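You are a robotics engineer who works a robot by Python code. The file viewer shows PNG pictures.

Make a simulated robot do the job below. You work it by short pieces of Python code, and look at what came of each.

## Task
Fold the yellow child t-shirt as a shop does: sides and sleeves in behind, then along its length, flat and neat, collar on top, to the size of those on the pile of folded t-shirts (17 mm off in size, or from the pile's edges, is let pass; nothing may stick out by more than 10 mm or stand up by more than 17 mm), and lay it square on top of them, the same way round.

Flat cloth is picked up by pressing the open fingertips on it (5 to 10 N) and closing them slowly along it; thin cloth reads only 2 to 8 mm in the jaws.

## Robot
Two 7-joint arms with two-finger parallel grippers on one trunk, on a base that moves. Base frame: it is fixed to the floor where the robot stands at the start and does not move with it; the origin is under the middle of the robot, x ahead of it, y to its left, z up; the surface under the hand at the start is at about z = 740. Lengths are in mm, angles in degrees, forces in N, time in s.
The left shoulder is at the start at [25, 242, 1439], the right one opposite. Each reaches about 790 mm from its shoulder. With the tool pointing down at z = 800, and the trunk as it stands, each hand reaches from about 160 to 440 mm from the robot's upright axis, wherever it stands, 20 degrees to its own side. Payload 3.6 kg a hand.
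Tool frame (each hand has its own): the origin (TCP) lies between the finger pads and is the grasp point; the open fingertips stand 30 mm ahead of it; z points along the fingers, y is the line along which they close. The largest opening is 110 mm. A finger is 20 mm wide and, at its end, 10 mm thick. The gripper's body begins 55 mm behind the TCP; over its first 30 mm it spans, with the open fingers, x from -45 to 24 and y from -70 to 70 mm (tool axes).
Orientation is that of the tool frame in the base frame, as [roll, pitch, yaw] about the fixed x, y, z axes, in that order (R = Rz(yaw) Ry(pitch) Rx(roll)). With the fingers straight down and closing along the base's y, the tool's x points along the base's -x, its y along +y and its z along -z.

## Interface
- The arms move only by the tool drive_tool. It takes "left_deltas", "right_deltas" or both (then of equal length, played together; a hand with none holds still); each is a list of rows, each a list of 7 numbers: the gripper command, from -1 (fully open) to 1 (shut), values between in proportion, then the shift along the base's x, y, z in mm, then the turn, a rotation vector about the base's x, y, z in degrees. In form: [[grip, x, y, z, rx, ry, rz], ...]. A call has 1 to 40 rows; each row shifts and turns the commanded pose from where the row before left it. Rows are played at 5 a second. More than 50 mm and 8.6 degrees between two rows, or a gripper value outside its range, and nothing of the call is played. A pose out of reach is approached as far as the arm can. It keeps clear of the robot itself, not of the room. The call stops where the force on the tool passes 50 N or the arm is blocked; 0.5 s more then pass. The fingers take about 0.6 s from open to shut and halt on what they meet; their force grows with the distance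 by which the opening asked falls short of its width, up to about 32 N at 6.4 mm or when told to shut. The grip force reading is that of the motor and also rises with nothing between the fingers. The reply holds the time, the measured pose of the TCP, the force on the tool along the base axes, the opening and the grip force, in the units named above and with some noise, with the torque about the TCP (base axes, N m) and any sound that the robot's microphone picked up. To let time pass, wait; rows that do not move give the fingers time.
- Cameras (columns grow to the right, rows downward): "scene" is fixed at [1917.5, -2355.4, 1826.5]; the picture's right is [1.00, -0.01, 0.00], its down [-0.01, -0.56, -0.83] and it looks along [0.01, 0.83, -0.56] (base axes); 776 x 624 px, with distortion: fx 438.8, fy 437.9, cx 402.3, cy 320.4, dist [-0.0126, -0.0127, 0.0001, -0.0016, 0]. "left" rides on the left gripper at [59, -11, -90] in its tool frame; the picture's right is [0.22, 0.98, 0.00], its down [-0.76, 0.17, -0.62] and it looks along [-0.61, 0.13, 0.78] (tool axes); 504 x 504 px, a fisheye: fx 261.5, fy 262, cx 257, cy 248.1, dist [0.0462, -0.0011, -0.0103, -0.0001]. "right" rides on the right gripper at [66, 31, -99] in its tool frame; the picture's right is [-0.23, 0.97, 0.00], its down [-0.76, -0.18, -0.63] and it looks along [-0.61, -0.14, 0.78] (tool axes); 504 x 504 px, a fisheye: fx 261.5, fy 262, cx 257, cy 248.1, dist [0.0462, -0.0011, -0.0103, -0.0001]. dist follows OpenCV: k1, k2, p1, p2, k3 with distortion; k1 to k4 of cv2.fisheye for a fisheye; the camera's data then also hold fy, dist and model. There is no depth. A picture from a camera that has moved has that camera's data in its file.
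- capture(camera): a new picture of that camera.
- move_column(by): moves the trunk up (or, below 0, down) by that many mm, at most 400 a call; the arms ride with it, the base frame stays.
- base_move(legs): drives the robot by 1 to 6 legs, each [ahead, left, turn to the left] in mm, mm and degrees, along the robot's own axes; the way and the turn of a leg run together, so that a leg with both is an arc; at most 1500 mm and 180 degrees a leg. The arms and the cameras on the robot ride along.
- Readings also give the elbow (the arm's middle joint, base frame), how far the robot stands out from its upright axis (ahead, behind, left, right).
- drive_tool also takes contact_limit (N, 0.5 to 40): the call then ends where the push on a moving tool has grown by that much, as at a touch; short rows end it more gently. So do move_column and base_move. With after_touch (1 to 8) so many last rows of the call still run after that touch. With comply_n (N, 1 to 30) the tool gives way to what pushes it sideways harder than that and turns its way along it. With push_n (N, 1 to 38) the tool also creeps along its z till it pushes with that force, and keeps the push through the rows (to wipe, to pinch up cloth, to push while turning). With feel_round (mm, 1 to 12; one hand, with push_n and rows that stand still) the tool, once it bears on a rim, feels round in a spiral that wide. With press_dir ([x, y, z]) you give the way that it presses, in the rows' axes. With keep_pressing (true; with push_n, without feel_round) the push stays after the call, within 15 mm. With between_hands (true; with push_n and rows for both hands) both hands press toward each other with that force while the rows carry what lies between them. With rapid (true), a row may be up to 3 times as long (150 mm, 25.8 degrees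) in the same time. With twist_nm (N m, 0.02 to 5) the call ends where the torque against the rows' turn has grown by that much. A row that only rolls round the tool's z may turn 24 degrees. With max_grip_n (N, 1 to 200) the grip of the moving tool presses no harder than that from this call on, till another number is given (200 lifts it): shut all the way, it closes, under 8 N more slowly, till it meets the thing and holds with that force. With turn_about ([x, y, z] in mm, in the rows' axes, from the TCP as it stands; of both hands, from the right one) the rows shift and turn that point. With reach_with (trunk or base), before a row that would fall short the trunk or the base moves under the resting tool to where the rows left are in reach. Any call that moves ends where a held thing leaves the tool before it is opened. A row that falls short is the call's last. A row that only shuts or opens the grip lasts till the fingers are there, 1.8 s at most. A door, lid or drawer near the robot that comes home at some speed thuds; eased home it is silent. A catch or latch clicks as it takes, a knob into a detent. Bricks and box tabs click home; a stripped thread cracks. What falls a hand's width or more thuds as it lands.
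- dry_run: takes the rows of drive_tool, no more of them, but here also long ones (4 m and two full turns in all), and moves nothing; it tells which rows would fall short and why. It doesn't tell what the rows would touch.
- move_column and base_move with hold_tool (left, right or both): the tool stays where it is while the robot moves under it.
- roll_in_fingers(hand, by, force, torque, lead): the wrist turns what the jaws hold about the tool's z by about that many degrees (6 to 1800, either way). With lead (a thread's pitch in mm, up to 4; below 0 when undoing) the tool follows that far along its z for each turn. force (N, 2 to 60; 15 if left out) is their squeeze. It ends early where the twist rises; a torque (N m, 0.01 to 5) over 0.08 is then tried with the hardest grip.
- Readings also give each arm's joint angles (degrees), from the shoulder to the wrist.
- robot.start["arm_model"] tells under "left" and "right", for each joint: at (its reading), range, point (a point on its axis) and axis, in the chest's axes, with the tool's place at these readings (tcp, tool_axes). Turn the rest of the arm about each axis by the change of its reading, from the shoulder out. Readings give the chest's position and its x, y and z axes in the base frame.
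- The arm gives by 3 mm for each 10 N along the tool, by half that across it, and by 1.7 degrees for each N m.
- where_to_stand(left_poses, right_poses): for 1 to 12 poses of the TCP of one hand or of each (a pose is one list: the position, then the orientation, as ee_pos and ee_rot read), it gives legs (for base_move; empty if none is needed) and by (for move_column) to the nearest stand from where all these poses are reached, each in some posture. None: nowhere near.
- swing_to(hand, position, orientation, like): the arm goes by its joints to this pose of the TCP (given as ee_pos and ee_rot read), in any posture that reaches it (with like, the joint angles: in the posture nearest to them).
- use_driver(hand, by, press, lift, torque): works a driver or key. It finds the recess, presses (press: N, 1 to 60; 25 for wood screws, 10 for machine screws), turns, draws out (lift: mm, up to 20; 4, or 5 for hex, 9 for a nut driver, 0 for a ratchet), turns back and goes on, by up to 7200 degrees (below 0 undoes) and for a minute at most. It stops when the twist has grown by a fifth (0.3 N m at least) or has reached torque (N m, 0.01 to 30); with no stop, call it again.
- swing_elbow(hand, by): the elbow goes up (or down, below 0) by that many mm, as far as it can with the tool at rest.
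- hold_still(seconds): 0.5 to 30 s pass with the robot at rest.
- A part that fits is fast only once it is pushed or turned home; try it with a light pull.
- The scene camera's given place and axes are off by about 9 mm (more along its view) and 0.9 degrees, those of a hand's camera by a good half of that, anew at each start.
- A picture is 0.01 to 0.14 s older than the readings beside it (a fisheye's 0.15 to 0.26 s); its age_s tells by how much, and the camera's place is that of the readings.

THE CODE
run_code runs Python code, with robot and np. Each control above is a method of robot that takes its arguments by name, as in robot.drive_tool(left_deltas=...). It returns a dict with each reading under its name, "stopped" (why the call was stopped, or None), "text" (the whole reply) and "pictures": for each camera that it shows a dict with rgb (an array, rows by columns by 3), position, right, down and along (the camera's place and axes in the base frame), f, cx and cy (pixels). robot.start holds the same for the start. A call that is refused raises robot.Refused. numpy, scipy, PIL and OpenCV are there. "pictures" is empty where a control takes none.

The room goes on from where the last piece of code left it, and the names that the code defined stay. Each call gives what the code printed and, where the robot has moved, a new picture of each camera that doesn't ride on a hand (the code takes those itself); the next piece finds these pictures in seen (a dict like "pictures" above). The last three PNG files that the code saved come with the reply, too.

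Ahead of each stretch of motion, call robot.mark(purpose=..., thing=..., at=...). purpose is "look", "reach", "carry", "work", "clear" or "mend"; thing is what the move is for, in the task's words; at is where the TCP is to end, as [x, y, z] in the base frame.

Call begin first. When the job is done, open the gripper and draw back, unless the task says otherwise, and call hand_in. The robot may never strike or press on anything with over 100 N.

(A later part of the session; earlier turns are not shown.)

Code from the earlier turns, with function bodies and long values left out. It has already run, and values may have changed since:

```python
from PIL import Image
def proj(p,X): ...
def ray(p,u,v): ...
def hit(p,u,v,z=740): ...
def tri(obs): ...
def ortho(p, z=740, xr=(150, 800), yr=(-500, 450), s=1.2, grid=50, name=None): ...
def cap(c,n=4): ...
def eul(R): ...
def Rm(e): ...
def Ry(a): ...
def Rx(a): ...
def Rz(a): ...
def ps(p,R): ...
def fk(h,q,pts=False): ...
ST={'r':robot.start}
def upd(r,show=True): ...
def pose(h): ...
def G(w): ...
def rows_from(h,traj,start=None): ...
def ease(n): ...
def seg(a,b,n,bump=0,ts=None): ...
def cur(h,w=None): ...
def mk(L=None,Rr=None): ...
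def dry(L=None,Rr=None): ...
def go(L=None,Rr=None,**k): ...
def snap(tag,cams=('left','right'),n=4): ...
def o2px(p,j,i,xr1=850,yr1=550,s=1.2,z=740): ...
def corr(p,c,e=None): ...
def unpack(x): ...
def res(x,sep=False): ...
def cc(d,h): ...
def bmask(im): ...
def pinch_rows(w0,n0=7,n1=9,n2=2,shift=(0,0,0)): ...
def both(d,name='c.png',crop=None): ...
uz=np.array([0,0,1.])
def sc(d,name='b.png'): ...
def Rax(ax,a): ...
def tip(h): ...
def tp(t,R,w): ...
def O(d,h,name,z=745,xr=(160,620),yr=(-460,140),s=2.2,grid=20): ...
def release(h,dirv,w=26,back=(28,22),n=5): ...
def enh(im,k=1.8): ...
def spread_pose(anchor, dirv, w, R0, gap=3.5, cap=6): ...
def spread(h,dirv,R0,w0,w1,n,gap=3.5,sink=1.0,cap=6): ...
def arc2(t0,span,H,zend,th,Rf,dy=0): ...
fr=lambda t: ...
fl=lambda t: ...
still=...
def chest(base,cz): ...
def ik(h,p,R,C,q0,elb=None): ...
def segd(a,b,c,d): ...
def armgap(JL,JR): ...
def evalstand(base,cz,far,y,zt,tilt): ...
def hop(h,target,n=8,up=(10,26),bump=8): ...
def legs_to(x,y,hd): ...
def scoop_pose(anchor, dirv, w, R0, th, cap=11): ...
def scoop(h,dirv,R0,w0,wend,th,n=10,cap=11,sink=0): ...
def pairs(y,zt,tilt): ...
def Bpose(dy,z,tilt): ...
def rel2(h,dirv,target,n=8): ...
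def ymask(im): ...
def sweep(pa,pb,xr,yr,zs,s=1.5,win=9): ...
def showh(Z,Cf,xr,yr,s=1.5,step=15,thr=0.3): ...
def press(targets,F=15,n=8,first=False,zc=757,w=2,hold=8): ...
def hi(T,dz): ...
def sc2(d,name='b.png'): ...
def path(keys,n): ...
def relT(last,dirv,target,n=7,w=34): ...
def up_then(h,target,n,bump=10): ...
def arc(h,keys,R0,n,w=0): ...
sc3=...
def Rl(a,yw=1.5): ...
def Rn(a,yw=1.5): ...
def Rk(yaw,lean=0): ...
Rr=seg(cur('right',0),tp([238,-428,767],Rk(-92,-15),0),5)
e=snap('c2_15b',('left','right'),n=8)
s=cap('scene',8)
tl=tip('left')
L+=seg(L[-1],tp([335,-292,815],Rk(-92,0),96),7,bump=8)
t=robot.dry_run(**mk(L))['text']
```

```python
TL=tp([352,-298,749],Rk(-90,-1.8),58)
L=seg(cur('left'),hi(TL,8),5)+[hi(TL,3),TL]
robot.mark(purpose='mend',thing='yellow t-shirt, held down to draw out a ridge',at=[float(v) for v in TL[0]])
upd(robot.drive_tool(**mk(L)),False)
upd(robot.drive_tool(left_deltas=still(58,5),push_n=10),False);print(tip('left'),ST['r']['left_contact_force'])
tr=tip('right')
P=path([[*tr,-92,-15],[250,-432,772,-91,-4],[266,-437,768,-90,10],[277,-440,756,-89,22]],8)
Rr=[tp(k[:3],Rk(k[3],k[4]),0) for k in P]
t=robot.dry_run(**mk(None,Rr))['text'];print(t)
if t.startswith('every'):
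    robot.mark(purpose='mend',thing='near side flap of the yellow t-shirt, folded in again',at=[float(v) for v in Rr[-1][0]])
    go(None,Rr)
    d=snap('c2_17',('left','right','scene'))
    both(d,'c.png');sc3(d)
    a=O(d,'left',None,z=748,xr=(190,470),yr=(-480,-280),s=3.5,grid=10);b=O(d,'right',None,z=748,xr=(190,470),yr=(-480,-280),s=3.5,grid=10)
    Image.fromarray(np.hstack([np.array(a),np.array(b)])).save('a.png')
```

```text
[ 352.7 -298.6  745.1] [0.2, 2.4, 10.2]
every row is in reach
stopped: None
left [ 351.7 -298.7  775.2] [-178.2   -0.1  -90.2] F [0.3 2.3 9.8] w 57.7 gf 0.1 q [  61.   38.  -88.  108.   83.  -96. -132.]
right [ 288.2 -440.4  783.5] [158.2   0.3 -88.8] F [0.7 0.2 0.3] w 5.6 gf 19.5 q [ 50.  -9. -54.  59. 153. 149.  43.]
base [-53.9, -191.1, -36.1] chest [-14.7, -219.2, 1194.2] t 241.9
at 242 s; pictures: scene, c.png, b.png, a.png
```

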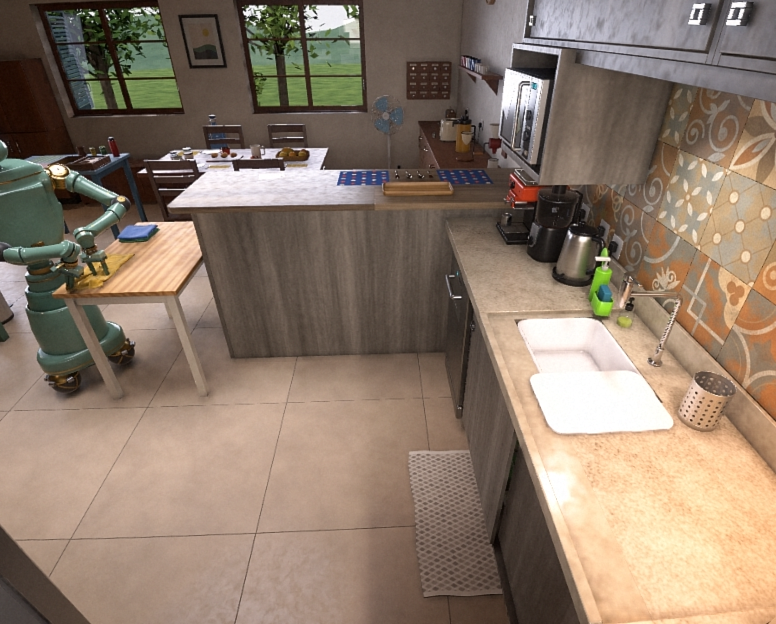

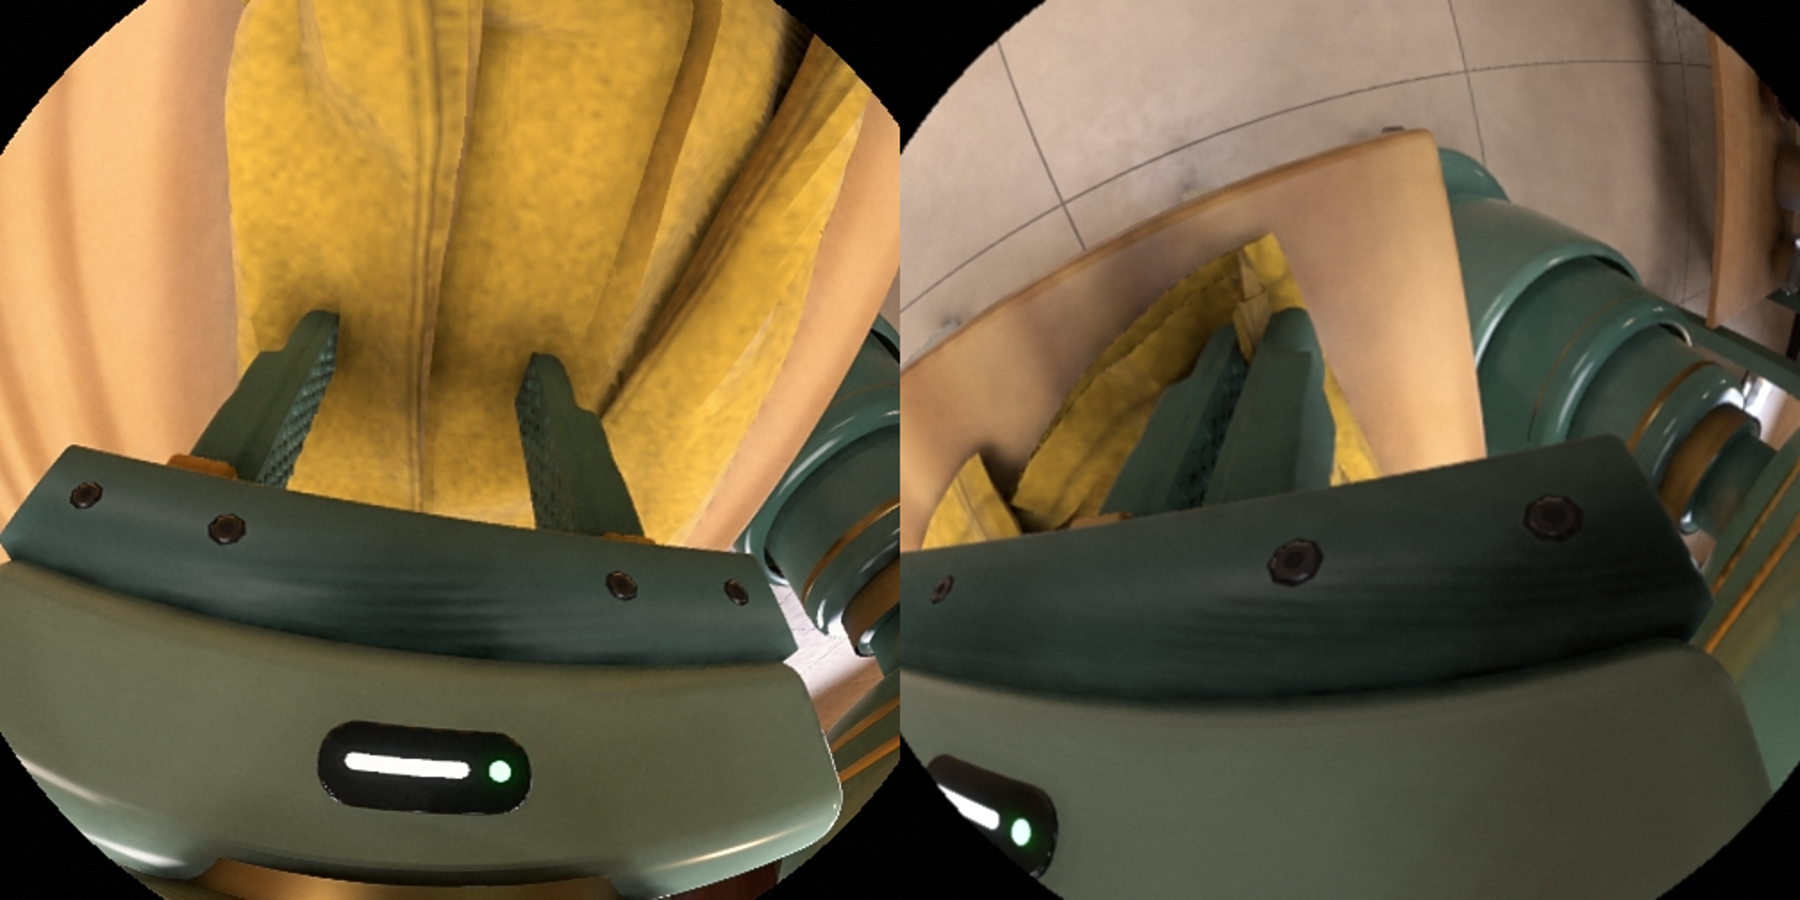

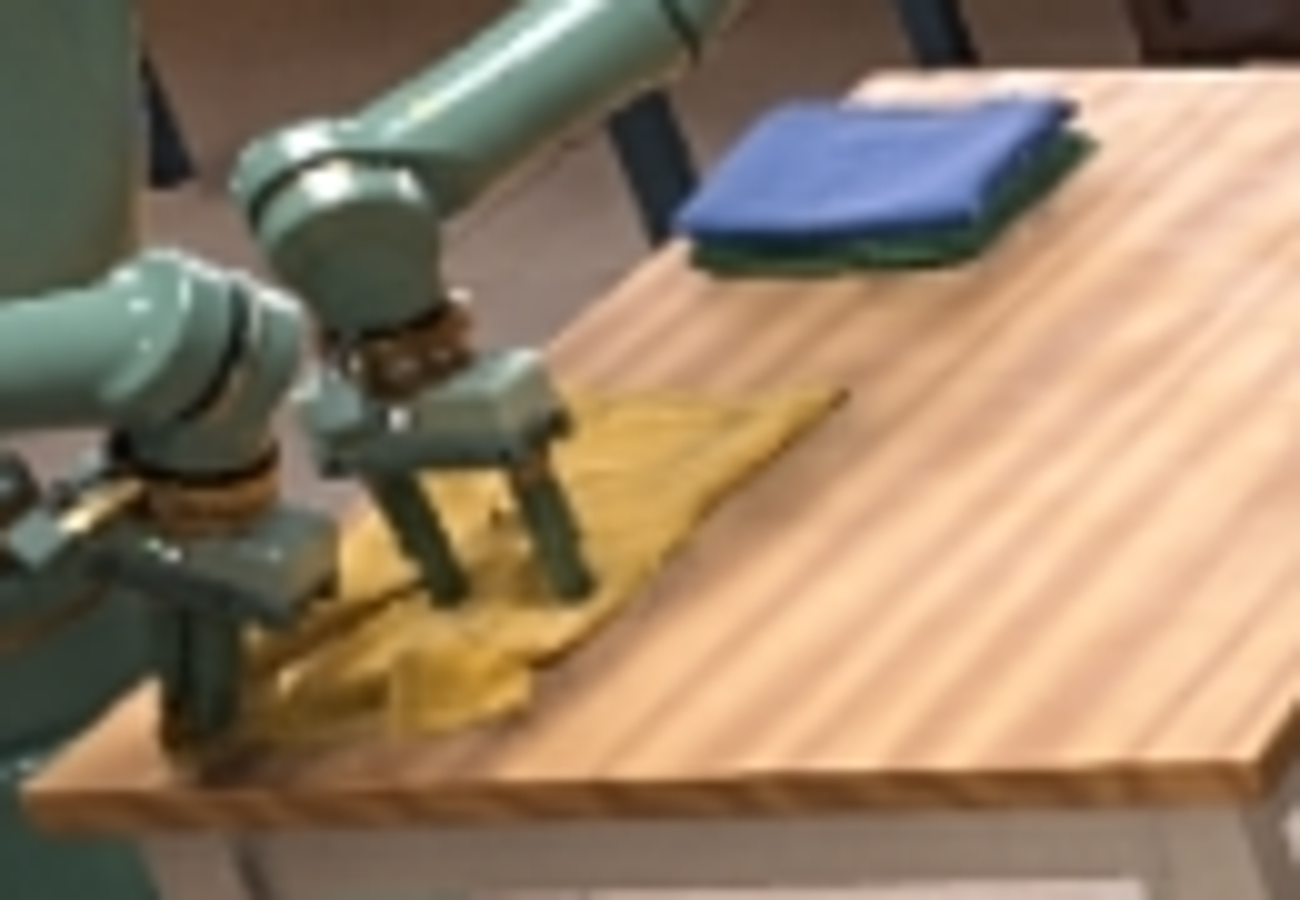

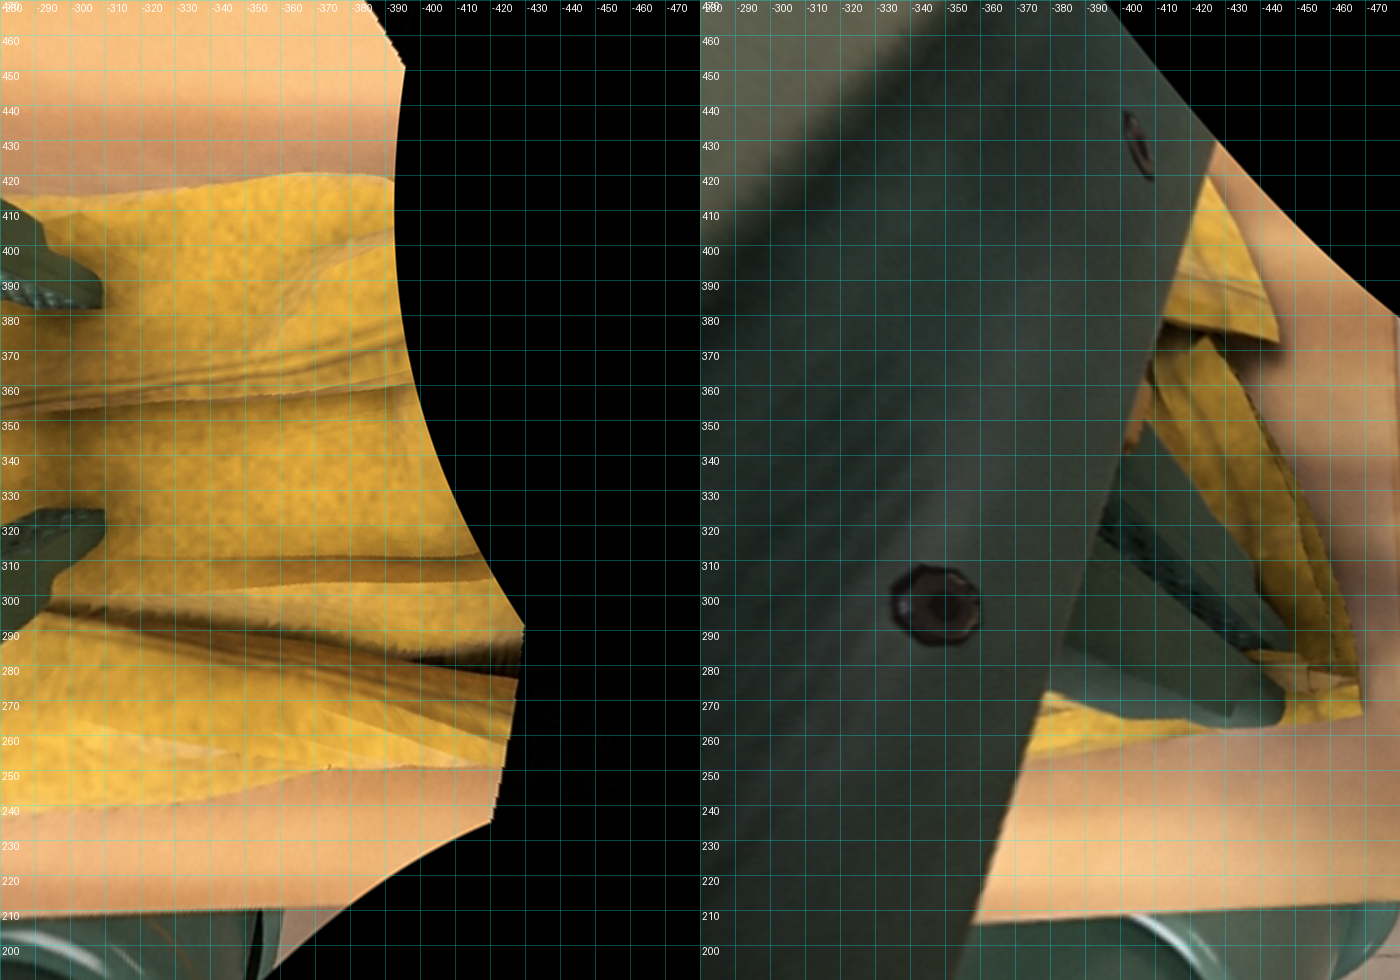

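```python
Rr=seg(cur('right',0),tp([257,-438,756],Rk(-89,22),0),4)
robot.mark(purpose='mend',thing='near side flap of the yellow t-shirt, folded in again',at=[float(v) for v in Rr[-1][0]])
go(None,Rr)
d=snap('c2_18',('left','right'))
a=O(d,'left',None,z=748,xr=(190,470),yr=(-480,-280),s=3.5,grid=10);b=O(d,'right',None,z=748,xr=(190,470),yr=(-480,-280),s=3.5,grid=10)
Image.fromarray(np.hstack([np.array(a),np.array(b)])).save('a.png')
```

```text
stopped: None
left [ 351.7 -298.4  775.2] [-178.2   -0.2  -90.1] F [0.3 0.7 9.1] w 57.7 gf 0.0 q [  61.   38.  -88.  108.   83.  -96. -132.]
right [ 269.1 -438.9  784.2] [157.9   0.3 -88.9] F [1.1 0.  0. ] w 5.6 gf 19.5 q [ 48.  -5. -57.  66. 152. 154.  43.]
base [-53.9, -191.1, -36.1] chest [-14.7, -219.4, 1194.2] t 243.9
at 244 s; pictures: scene, a.png
```

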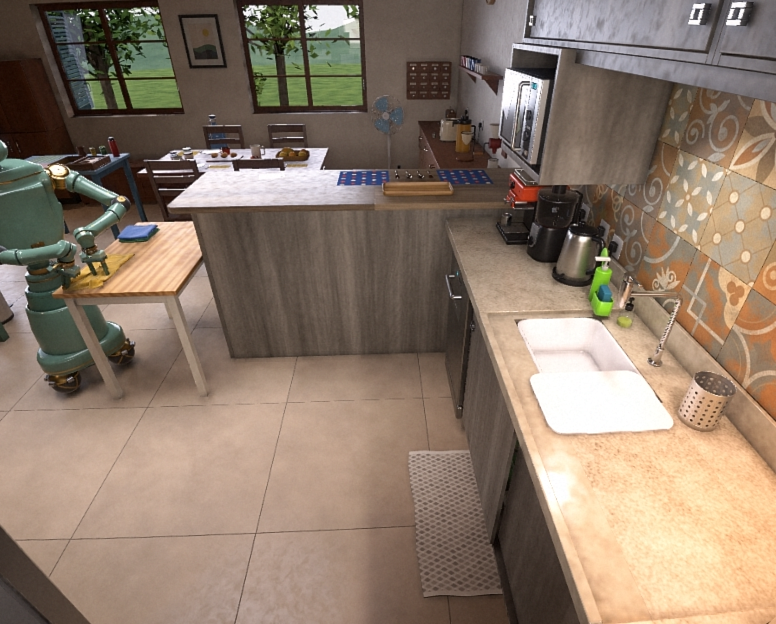

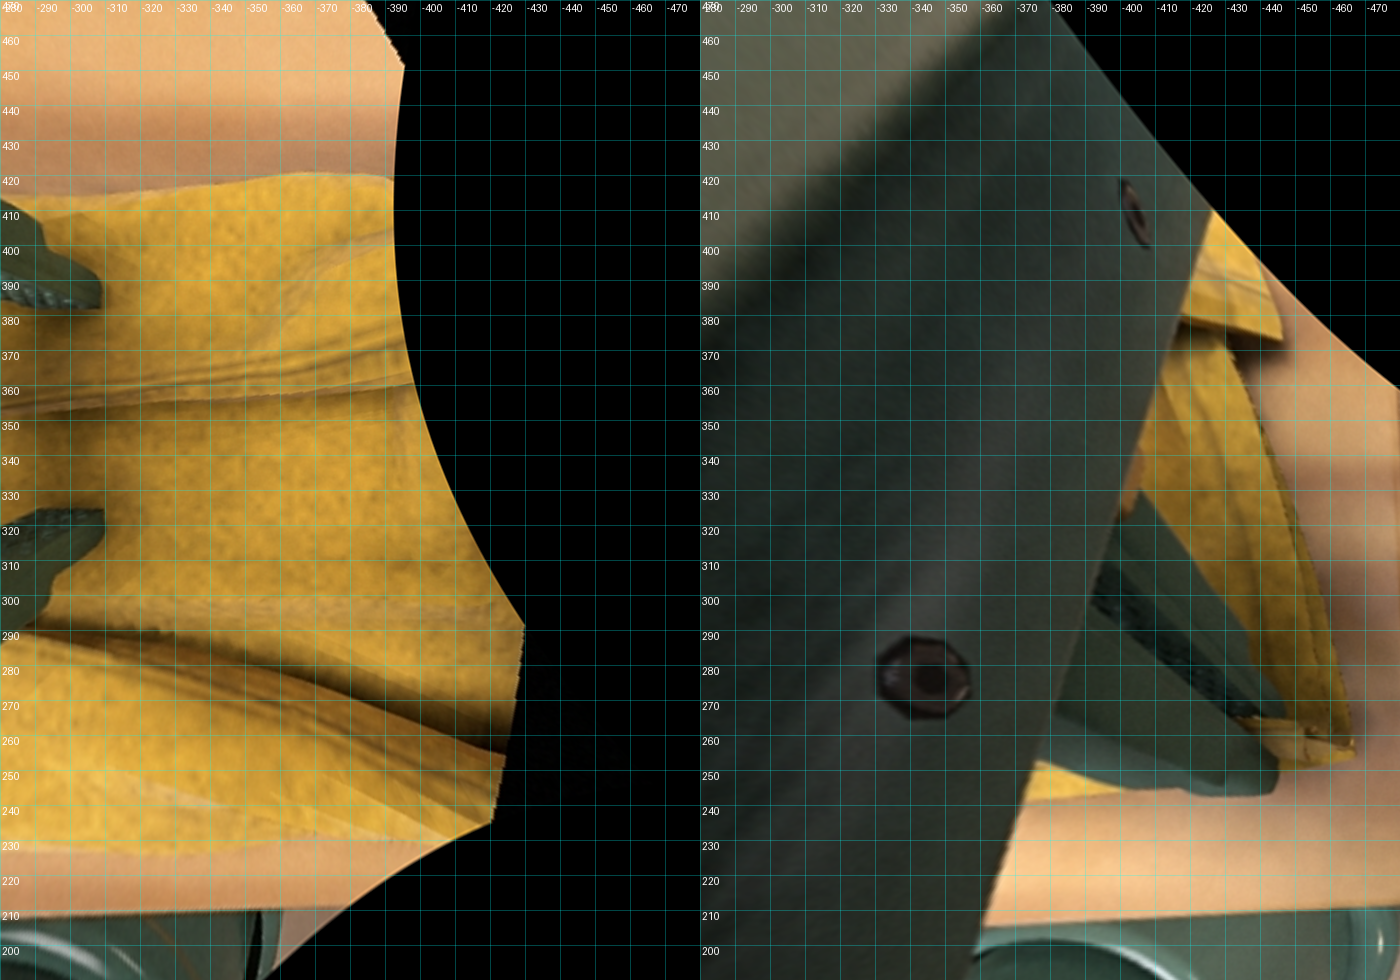

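```python
tr=tip('right');print(tr)
Rr=[tp([258,-439,756],Rk(-89,18),12),tp([264,-439,756],Rk(-89,12),22),tp([276,-439,754],Rk(-89,6),24),tp([292,-439,752.5],Rk(-89,0),24),tp([308,-439,752],Rk(-89,-3),24),tp([322,-439,754],Rk(-89,-3),24),tp([330,-439,768],Rk(-89,-2),24),tp([334,-440,790],Rk(-89,0),24)]
Rr+=seg(Rr[-1],tp([345,-440,835],Rk(-89,0),14),4)
t=robot.dry_run(**mk(None,Rr))['text'];print(t)
if t.startswith('every'):
    robot.mark(purpose='mend',thing='near side flap of the yellow t-shirt, brushed flat',at=[float(v) for v in Rr[-1][0]])
    go(None,Rr)
    d=snap('c2_19',('left','right','scene'))
    both(d,'c.png');sc3(d)
    a=O(d,'left',None,z=748,xr=(190,470),yr=(-480,-280),s=3.5,grid=10);b=O(d,'right',None,z=748,xr=(190,470),yr=(-480,-280),s=3.5,grid=10)
    Image.fromarray(np.hstack([np.array(a),np.array(b)])).save('a.png')
```

```text
[ 257.8 -439.   756.4]
every row is in reach
stopped: None
left [ 351.7 -298.4  775.2] [-178.2   -0.2  -90.1] F [0.3 0.4 8.9] w 57.7 gf 0.0 q [  61.   38.  -88.  108.   83.  -96. -132.]
right [ 344.7 -439.9  864.6] [-179.9    0.1  -89.4] F [ 0.8  0.3 -0.2] w 13.7 gf 0.0 q [ 47. -10. -43.  78. 141. 147.  42.]
base [-53.9, -191.1, -36.1] chest [-14.6, -219.4, 1194.1] t 247.0
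at 247 s; pictures: scene, c.png, b.png, a.png
```

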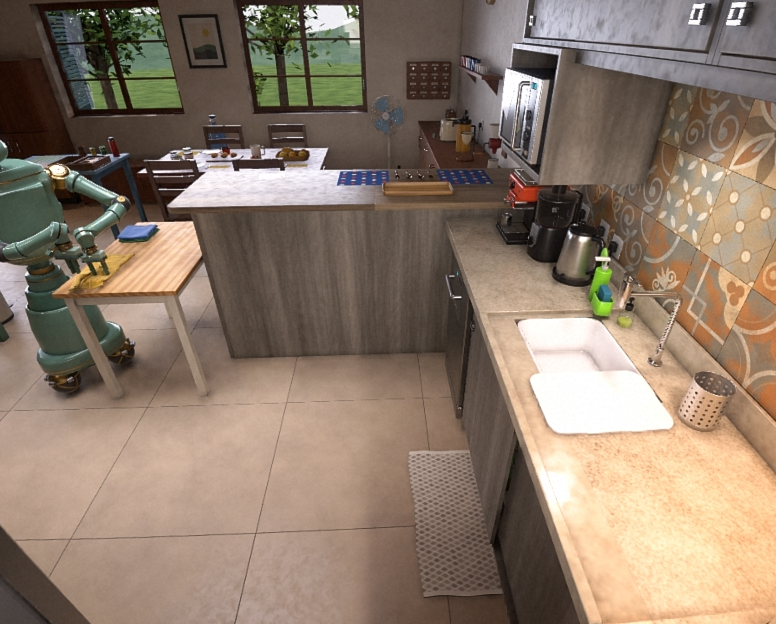

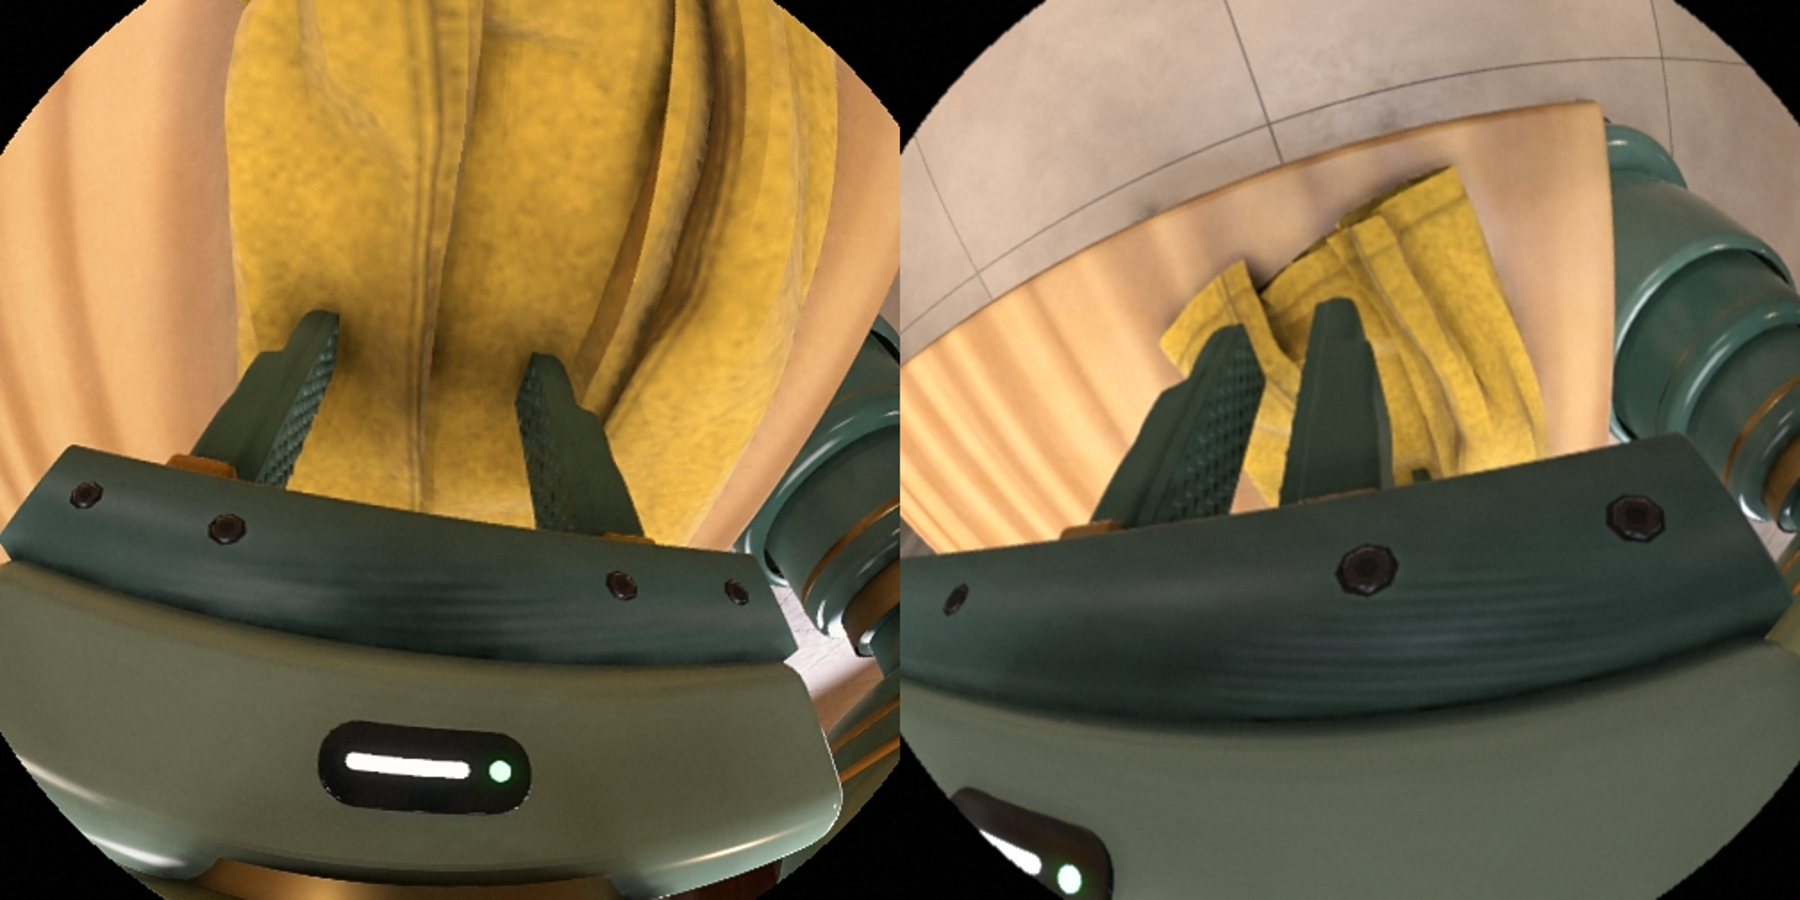

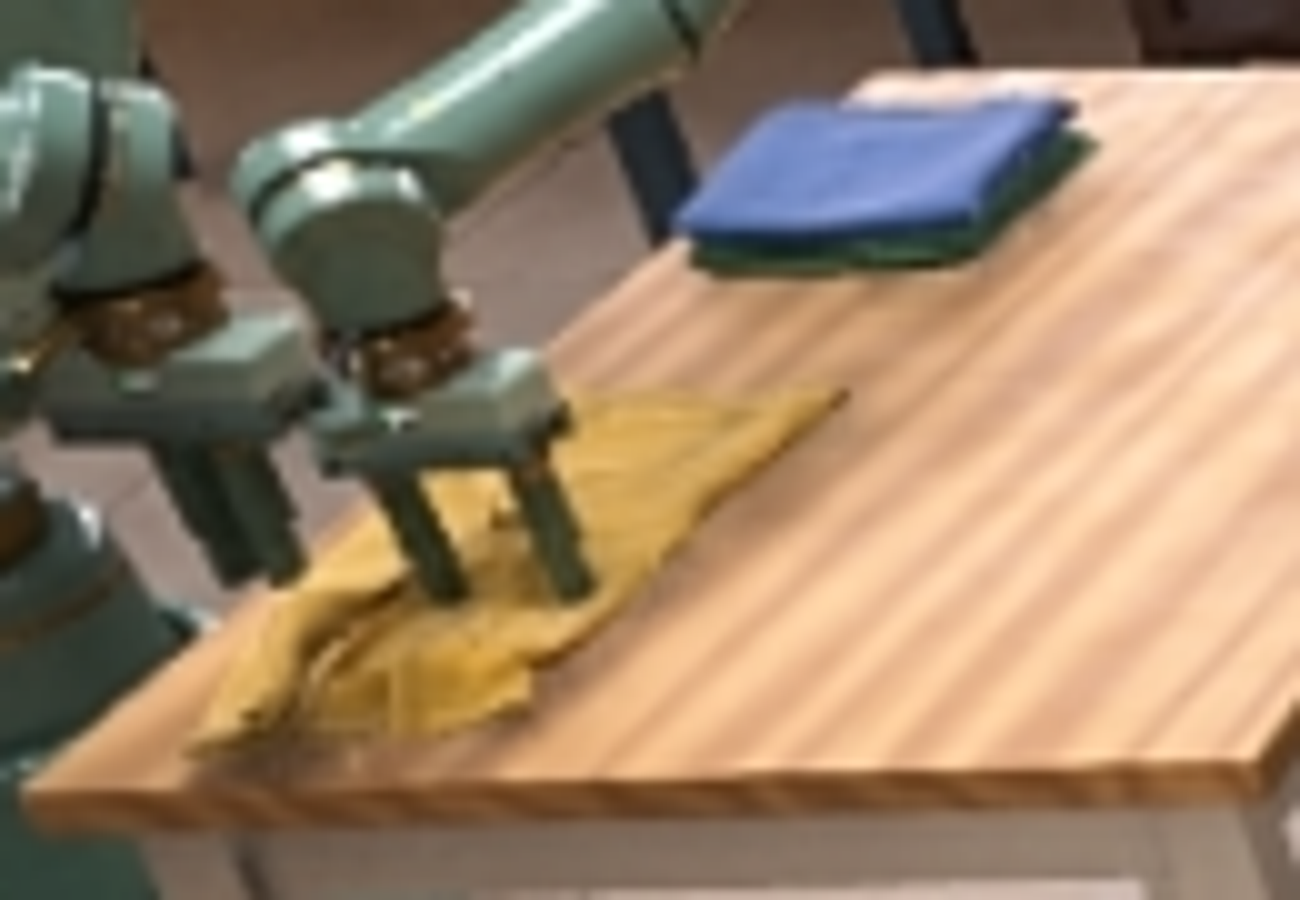

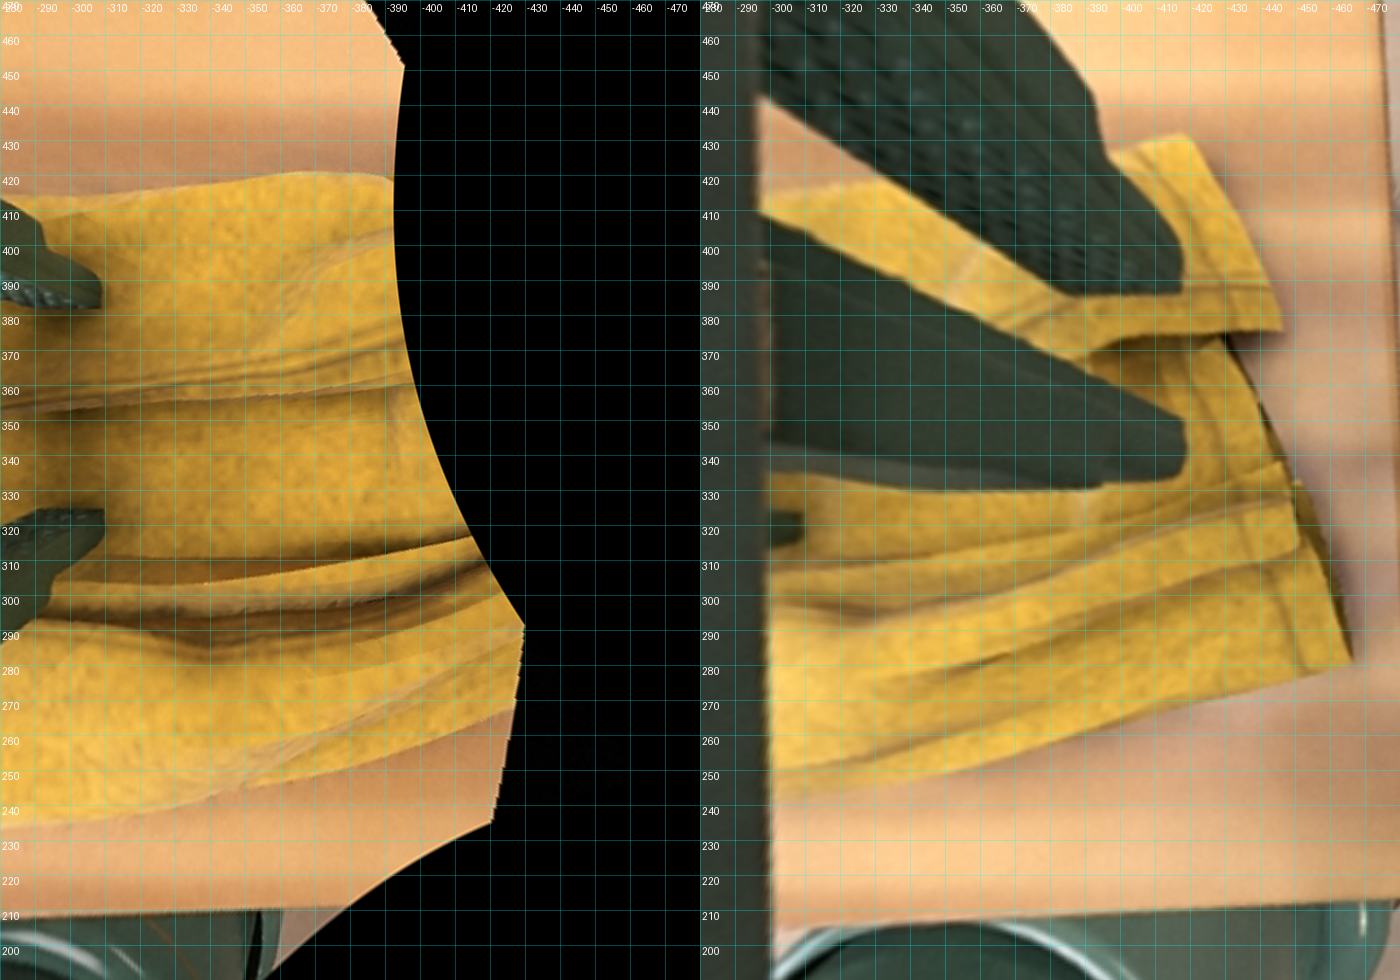

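```python
Rs=Rax([1,0,0],15)@Rk(-82,0)
T0=tp([409,-412,752],Rs,6)
Rr=seg(cur('right'),hi(T0,12),7)+[hi(T0,4),T0]
t=robot.dry_run(**mk(None,Rr+[tp([397,-452,749],Rs,6)]))['text'];print(t)
if t.startswith('every'):
    robot.mark(purpose='mend',thing='hump in the yellow t-shirt near the hem, stroked out',at=[float(v) for v in T0[0]])
    go(None,Rr)
    upd(robot.drive_tool(right_deltas=still(6,4),push_n=3.5));print(tip('right'))
    d=snap('c2_20',('left','right'))
    both(d,'c.png')
```

```text
right hand would fall short: row 8 (row 8: joint 2, 5 at its end (1 is at the shoulder); short by 9.0 mm and 0.0 degrees; another posture of the arm reaches the last pose; with reach_with the robot looks for a place from which the rows are in reach)
at 247 s; pictures: scene
```

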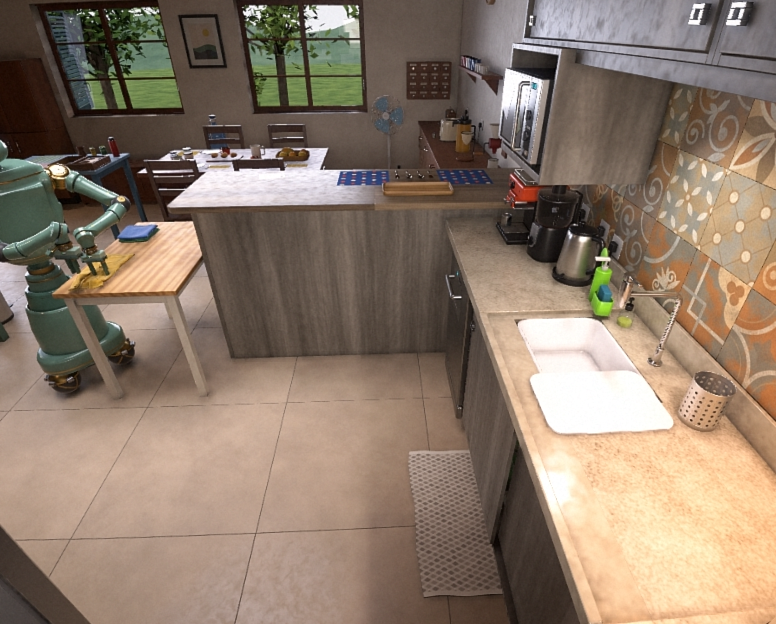

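```python
Rs=Rax([1,0,0],15)@Rk(-82,-9)
T0=tp([414,-412,753],Rs,4)
Rr=seg(cur('right'),hi(T0,12),7)+[hi(T0,4),T0]
t=robot.dry_run(**mk(None,Rr+[hi(T0,-5),tp([402,-452,748],Rs,4)]))['text'];print(t)
if t.startswith('every'):
    robot.mark(purpose='mend',thing='hump in the yellow t-shirt near the hem, stroked out',at=[float(v) for v in T0[0]])
    go(None,Rr)
    upd(robot.drive_tool(right_deltas=still(4,4),push_n=3.5));print(tip('right'))
    d=snap('c2_20',('left','right'))
    both(d,'c.png')
```

```text
right hand would fall short: row 10 (row 10: the arm would meet the robot's body; short by 5.0 mm and 0.0 degrees; another posture of the arm reaches the last pose; with reach_with the robot looks for a place from which the rows are in reach)
at 247 s; pictures: scene
```

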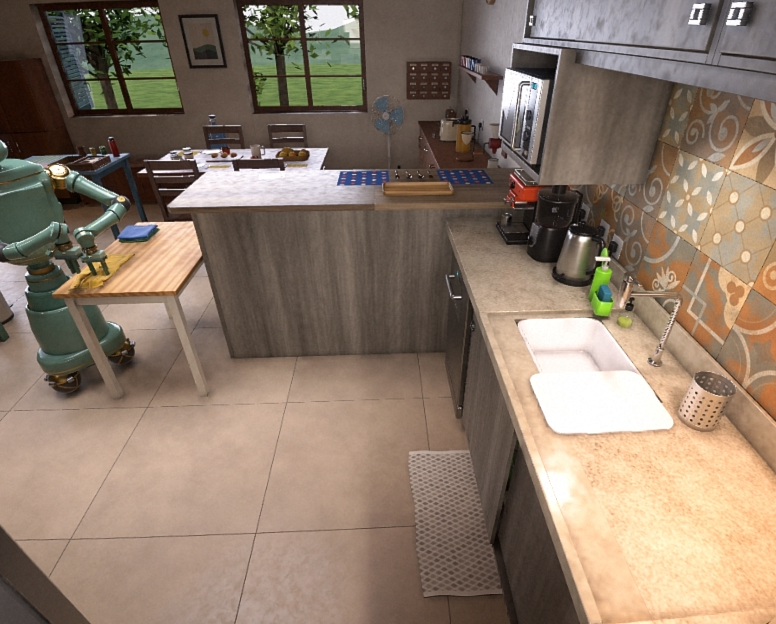

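```python
for ly,lx,yw in [(22,-9,-82),(15,-16,-82),(22,-16,-90),(22,-4,-90),(28,-9,-90),(20,-22,-90)]:
    Rs=Rax([1,0,0],ly)@Rk(yw,lx)
    T0=tp([414,-412,753],Rs,4)
    Rr=seg(cur('right'),hi(T0,12),7)+[hi(T0,4),T0]
    print(ly,lx,yw,robot.dry_run(**mk(None,Rr+[hi(T0,-5),tp([402,-452,748],Rs,4)]))['text'][:150])
```

```text
22 -9 -82 right hand would fall short: row 8, 9, 10 (row 8: the arm would meet the robot's body; short by 8.0 mm and 0.0 degrees; another posture of the arm rea
15 -16 -82 right hand would fall short: row 7, 10 (row 7: the arm would meet the robot's body; short by 8.0 mm and 2.0 degrees; another posture of the arm reache
22 -16 -90 right hand would fall short: row 6, 7, 8, 9, 10 (row 6: the arm would meet the robot's body; short by 5.0 mm and 1.0 degrees; another posture of the a
22 -4 -90 right hand would fall short: row 9 (row 9: joint 2, 5 at its end (1 is at the shoulder); short by 5.0 mm and 0.0 degrees; another posture of the arm r
28 -9 -90 right hand would fall short: row 7, 8, 9, 10 (row 7: the arm would meet the robot's body; short by 7.0 mm and 2.0 degrees; another posture of the arm 
20 -22 -90 right hand would fall short: row 6, 7 (row 6: the arm would meet the robot's body; short by 14.0 mm and 4.0 degrees; another posture of the arm reache
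at 247 s; pictures: scene
```

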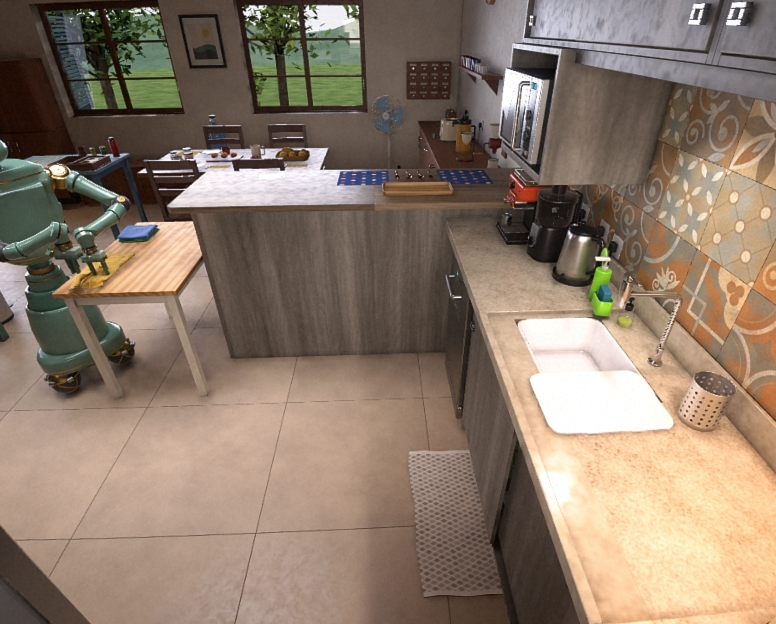

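```python
dS=Rz(-3)@np.array([0,-1.,0]);R0L=Rk(-3)
TL=spread_pose([408,-346,749],dS,66,R0L,gap=0.5)
p,R=pose('left')
L=[(p+uz*10,R,58),(p+uz*28,R,58)]
mid=seg(L[-1],hi(TL,34),15)
for i,(p_,R_,w_) in enumerate(mid):
    s=ease(15)[i];mid[i]=(p_+np.array([14*np.sin(np.pi*s),22*np.sin(np.pi*s),14*np.sin(np.pi*s)]),R_,w_)
L+=mid+[hi(TL,18),hi(TL,7),TL]
Rr=seg(cur('right'),tp([268,-452,815],Rk(185),36),16);Rr+=[Rr[-1]]*(len(L)-len(Rr))
t=robot.dry_run(**mk(L,Rr))['text'];print(t)
if t.startswith('every'):
    robot.mark(purpose='mend',thing='hump in the yellow t-shirt near the hem, stroked out',at=[float(v) for v in TL[0]])
    go(L,Rr)
    upd(robot.drive_tool(left_deltas=still(66,4),push_n=8));print(tip('left'))
    d=snap('c2_20',('left','right'))
    both(d,'c.png')
    a=O(d,'left',None,z=748,xr=(220,470),yr=(-490,-290),s=3.5,grid=10);b=O(d,'right',None,z=748,xr=(220,470),yr=(-490,-290),s=3.5,grid=10)
    Image.fromarray(np.hstack([np.array(a),np.array(b)])).save('a.png')
```

```text
every row is in reach
stopped: None
left [ 406.1 -378.8  777.7] [179.5   0.2  -3. ] F [-0.7  0.7  5.7] w 65.0 gf 0.0 q [ 66.  25. -84.  84.  90. -94. -59.]
right [ 268.5 -451.8  845.3] [ 179.9    0.  -174.6] F [ 0.6  0.3 -0.2] w 35.8 gf 0.0 q [ 36.  -0. -43.  98. 128. 162. 116.]
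base [-53.9, -191.1, -36.1] chest [-14.7, -219.3, 1193.9] t 251.3
stopped: None
left [ 406.2 -378.7  777.3] [179.3   0.2  -3. ] F [-0.8  0.9  7.8] w 65.0 gf 0.1 q [ 66.  26. -84.  84.  90. -93. -59.]
right [ 268.5 -451.8  845.2] [ 179.9    0.  -174.6] F [0.7 0.3 0.1] w 35.8 gf 0.0 q [ 36.  -0. -43.  98. 128. 162. 116.]
base [-53.9, -191.1, -36.1] chest [-14.7, -219.3, 1193.8] t 252.3
[ 406.1 -379.1  747.3]
at 252 s; pictures: scene, c.png, a.png
```

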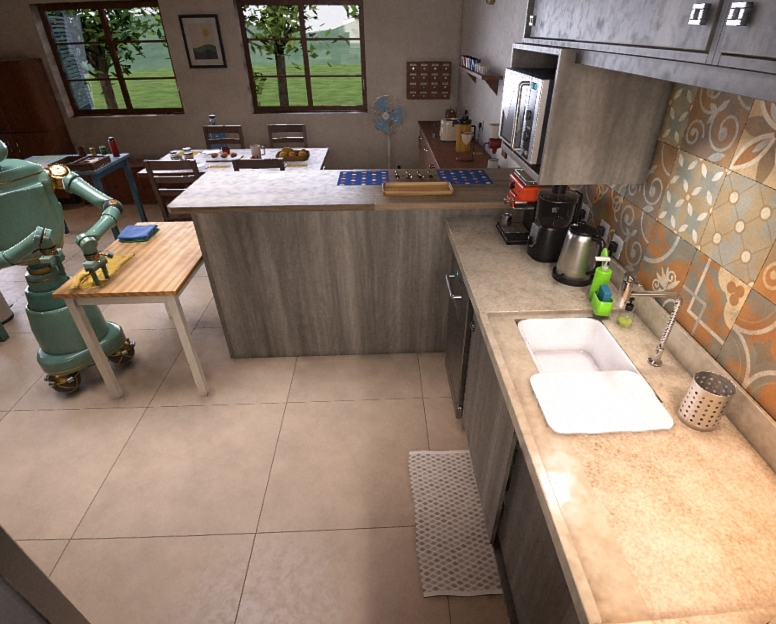

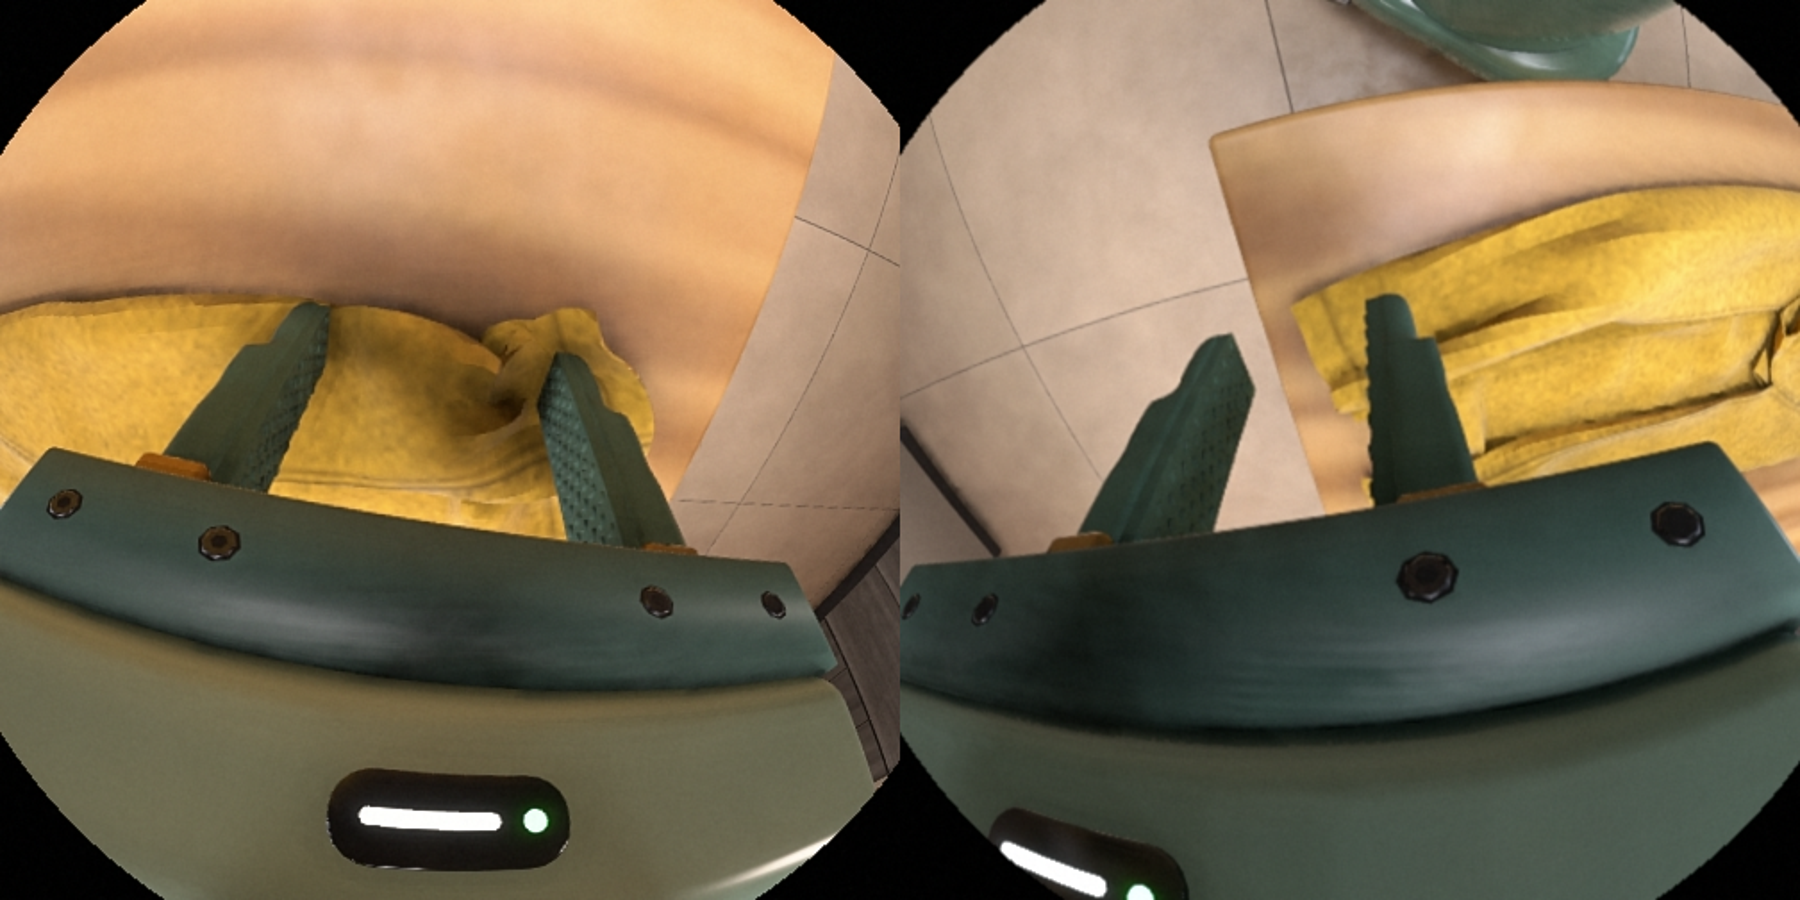

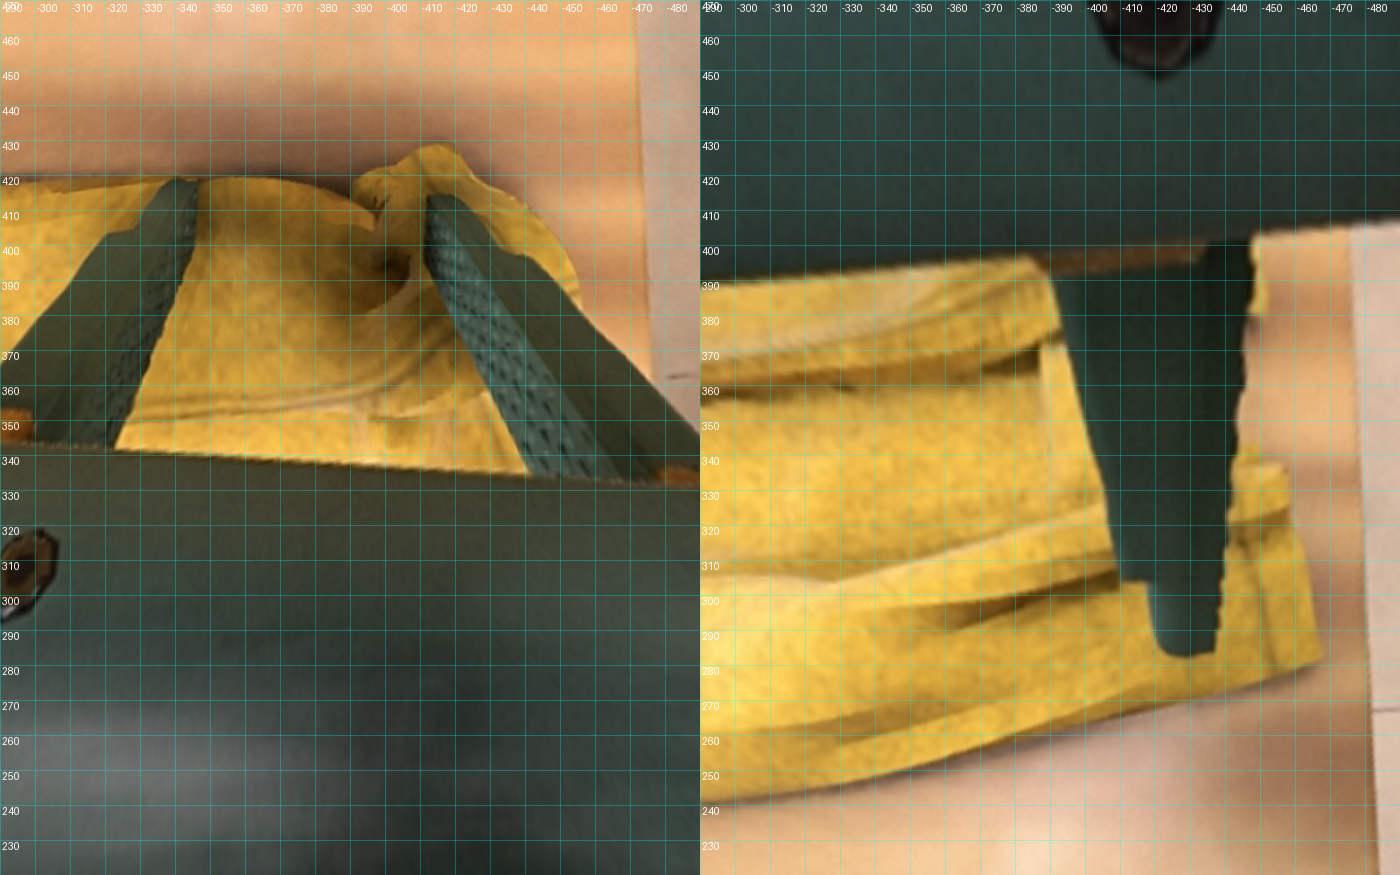

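```python
L=spread('left',dS,R0L,65,104,8,gap=0.5,sink=1.0)
t=robot.dry_run(**mk(L))['text'];print(t)
robot.mark(purpose='mend',thing='hump in the yellow t-shirt near the hem, stroked out',at=[float(v) for v in L[-1][0]])
go(L)
d=snap('c2_21',('left','right'))
both(d,'c.png')
a=O(d,'left',None,z=748,xr=(220,470),yr=(-490,-290),s=3.5,grid=10);b=O(d,'right',None,z=748,xr=(220,470),yr=(-490,-290),s=3.5,grid=10)
Image.fromarray(np.hstack([np.array(a),np.array(b)])).save('a.png')
```

```text
every row is in reach
stopped: None
left [ 405.6 -397.9  777.3] [179.3   0.1  -3. ] F [0.4 1.2 9.9] w 103.6 gf 0.0 q [ 67.  22. -84.  80.  90. -93. -60.]
right [ 268.4 -451.6  845.4] [ 179.9    0.  -174.6] F [0.5 0.1 0. ] w 35.8 gf 0.1 q [ 36.  -0. -43.  98. 128. 162. 116.]
base [-53.9, -191.2, -36.1] chest [-14.8, -219.0, 1193.8] t 254.4
at 254 s; pictures: scene, c.png, a.png
```

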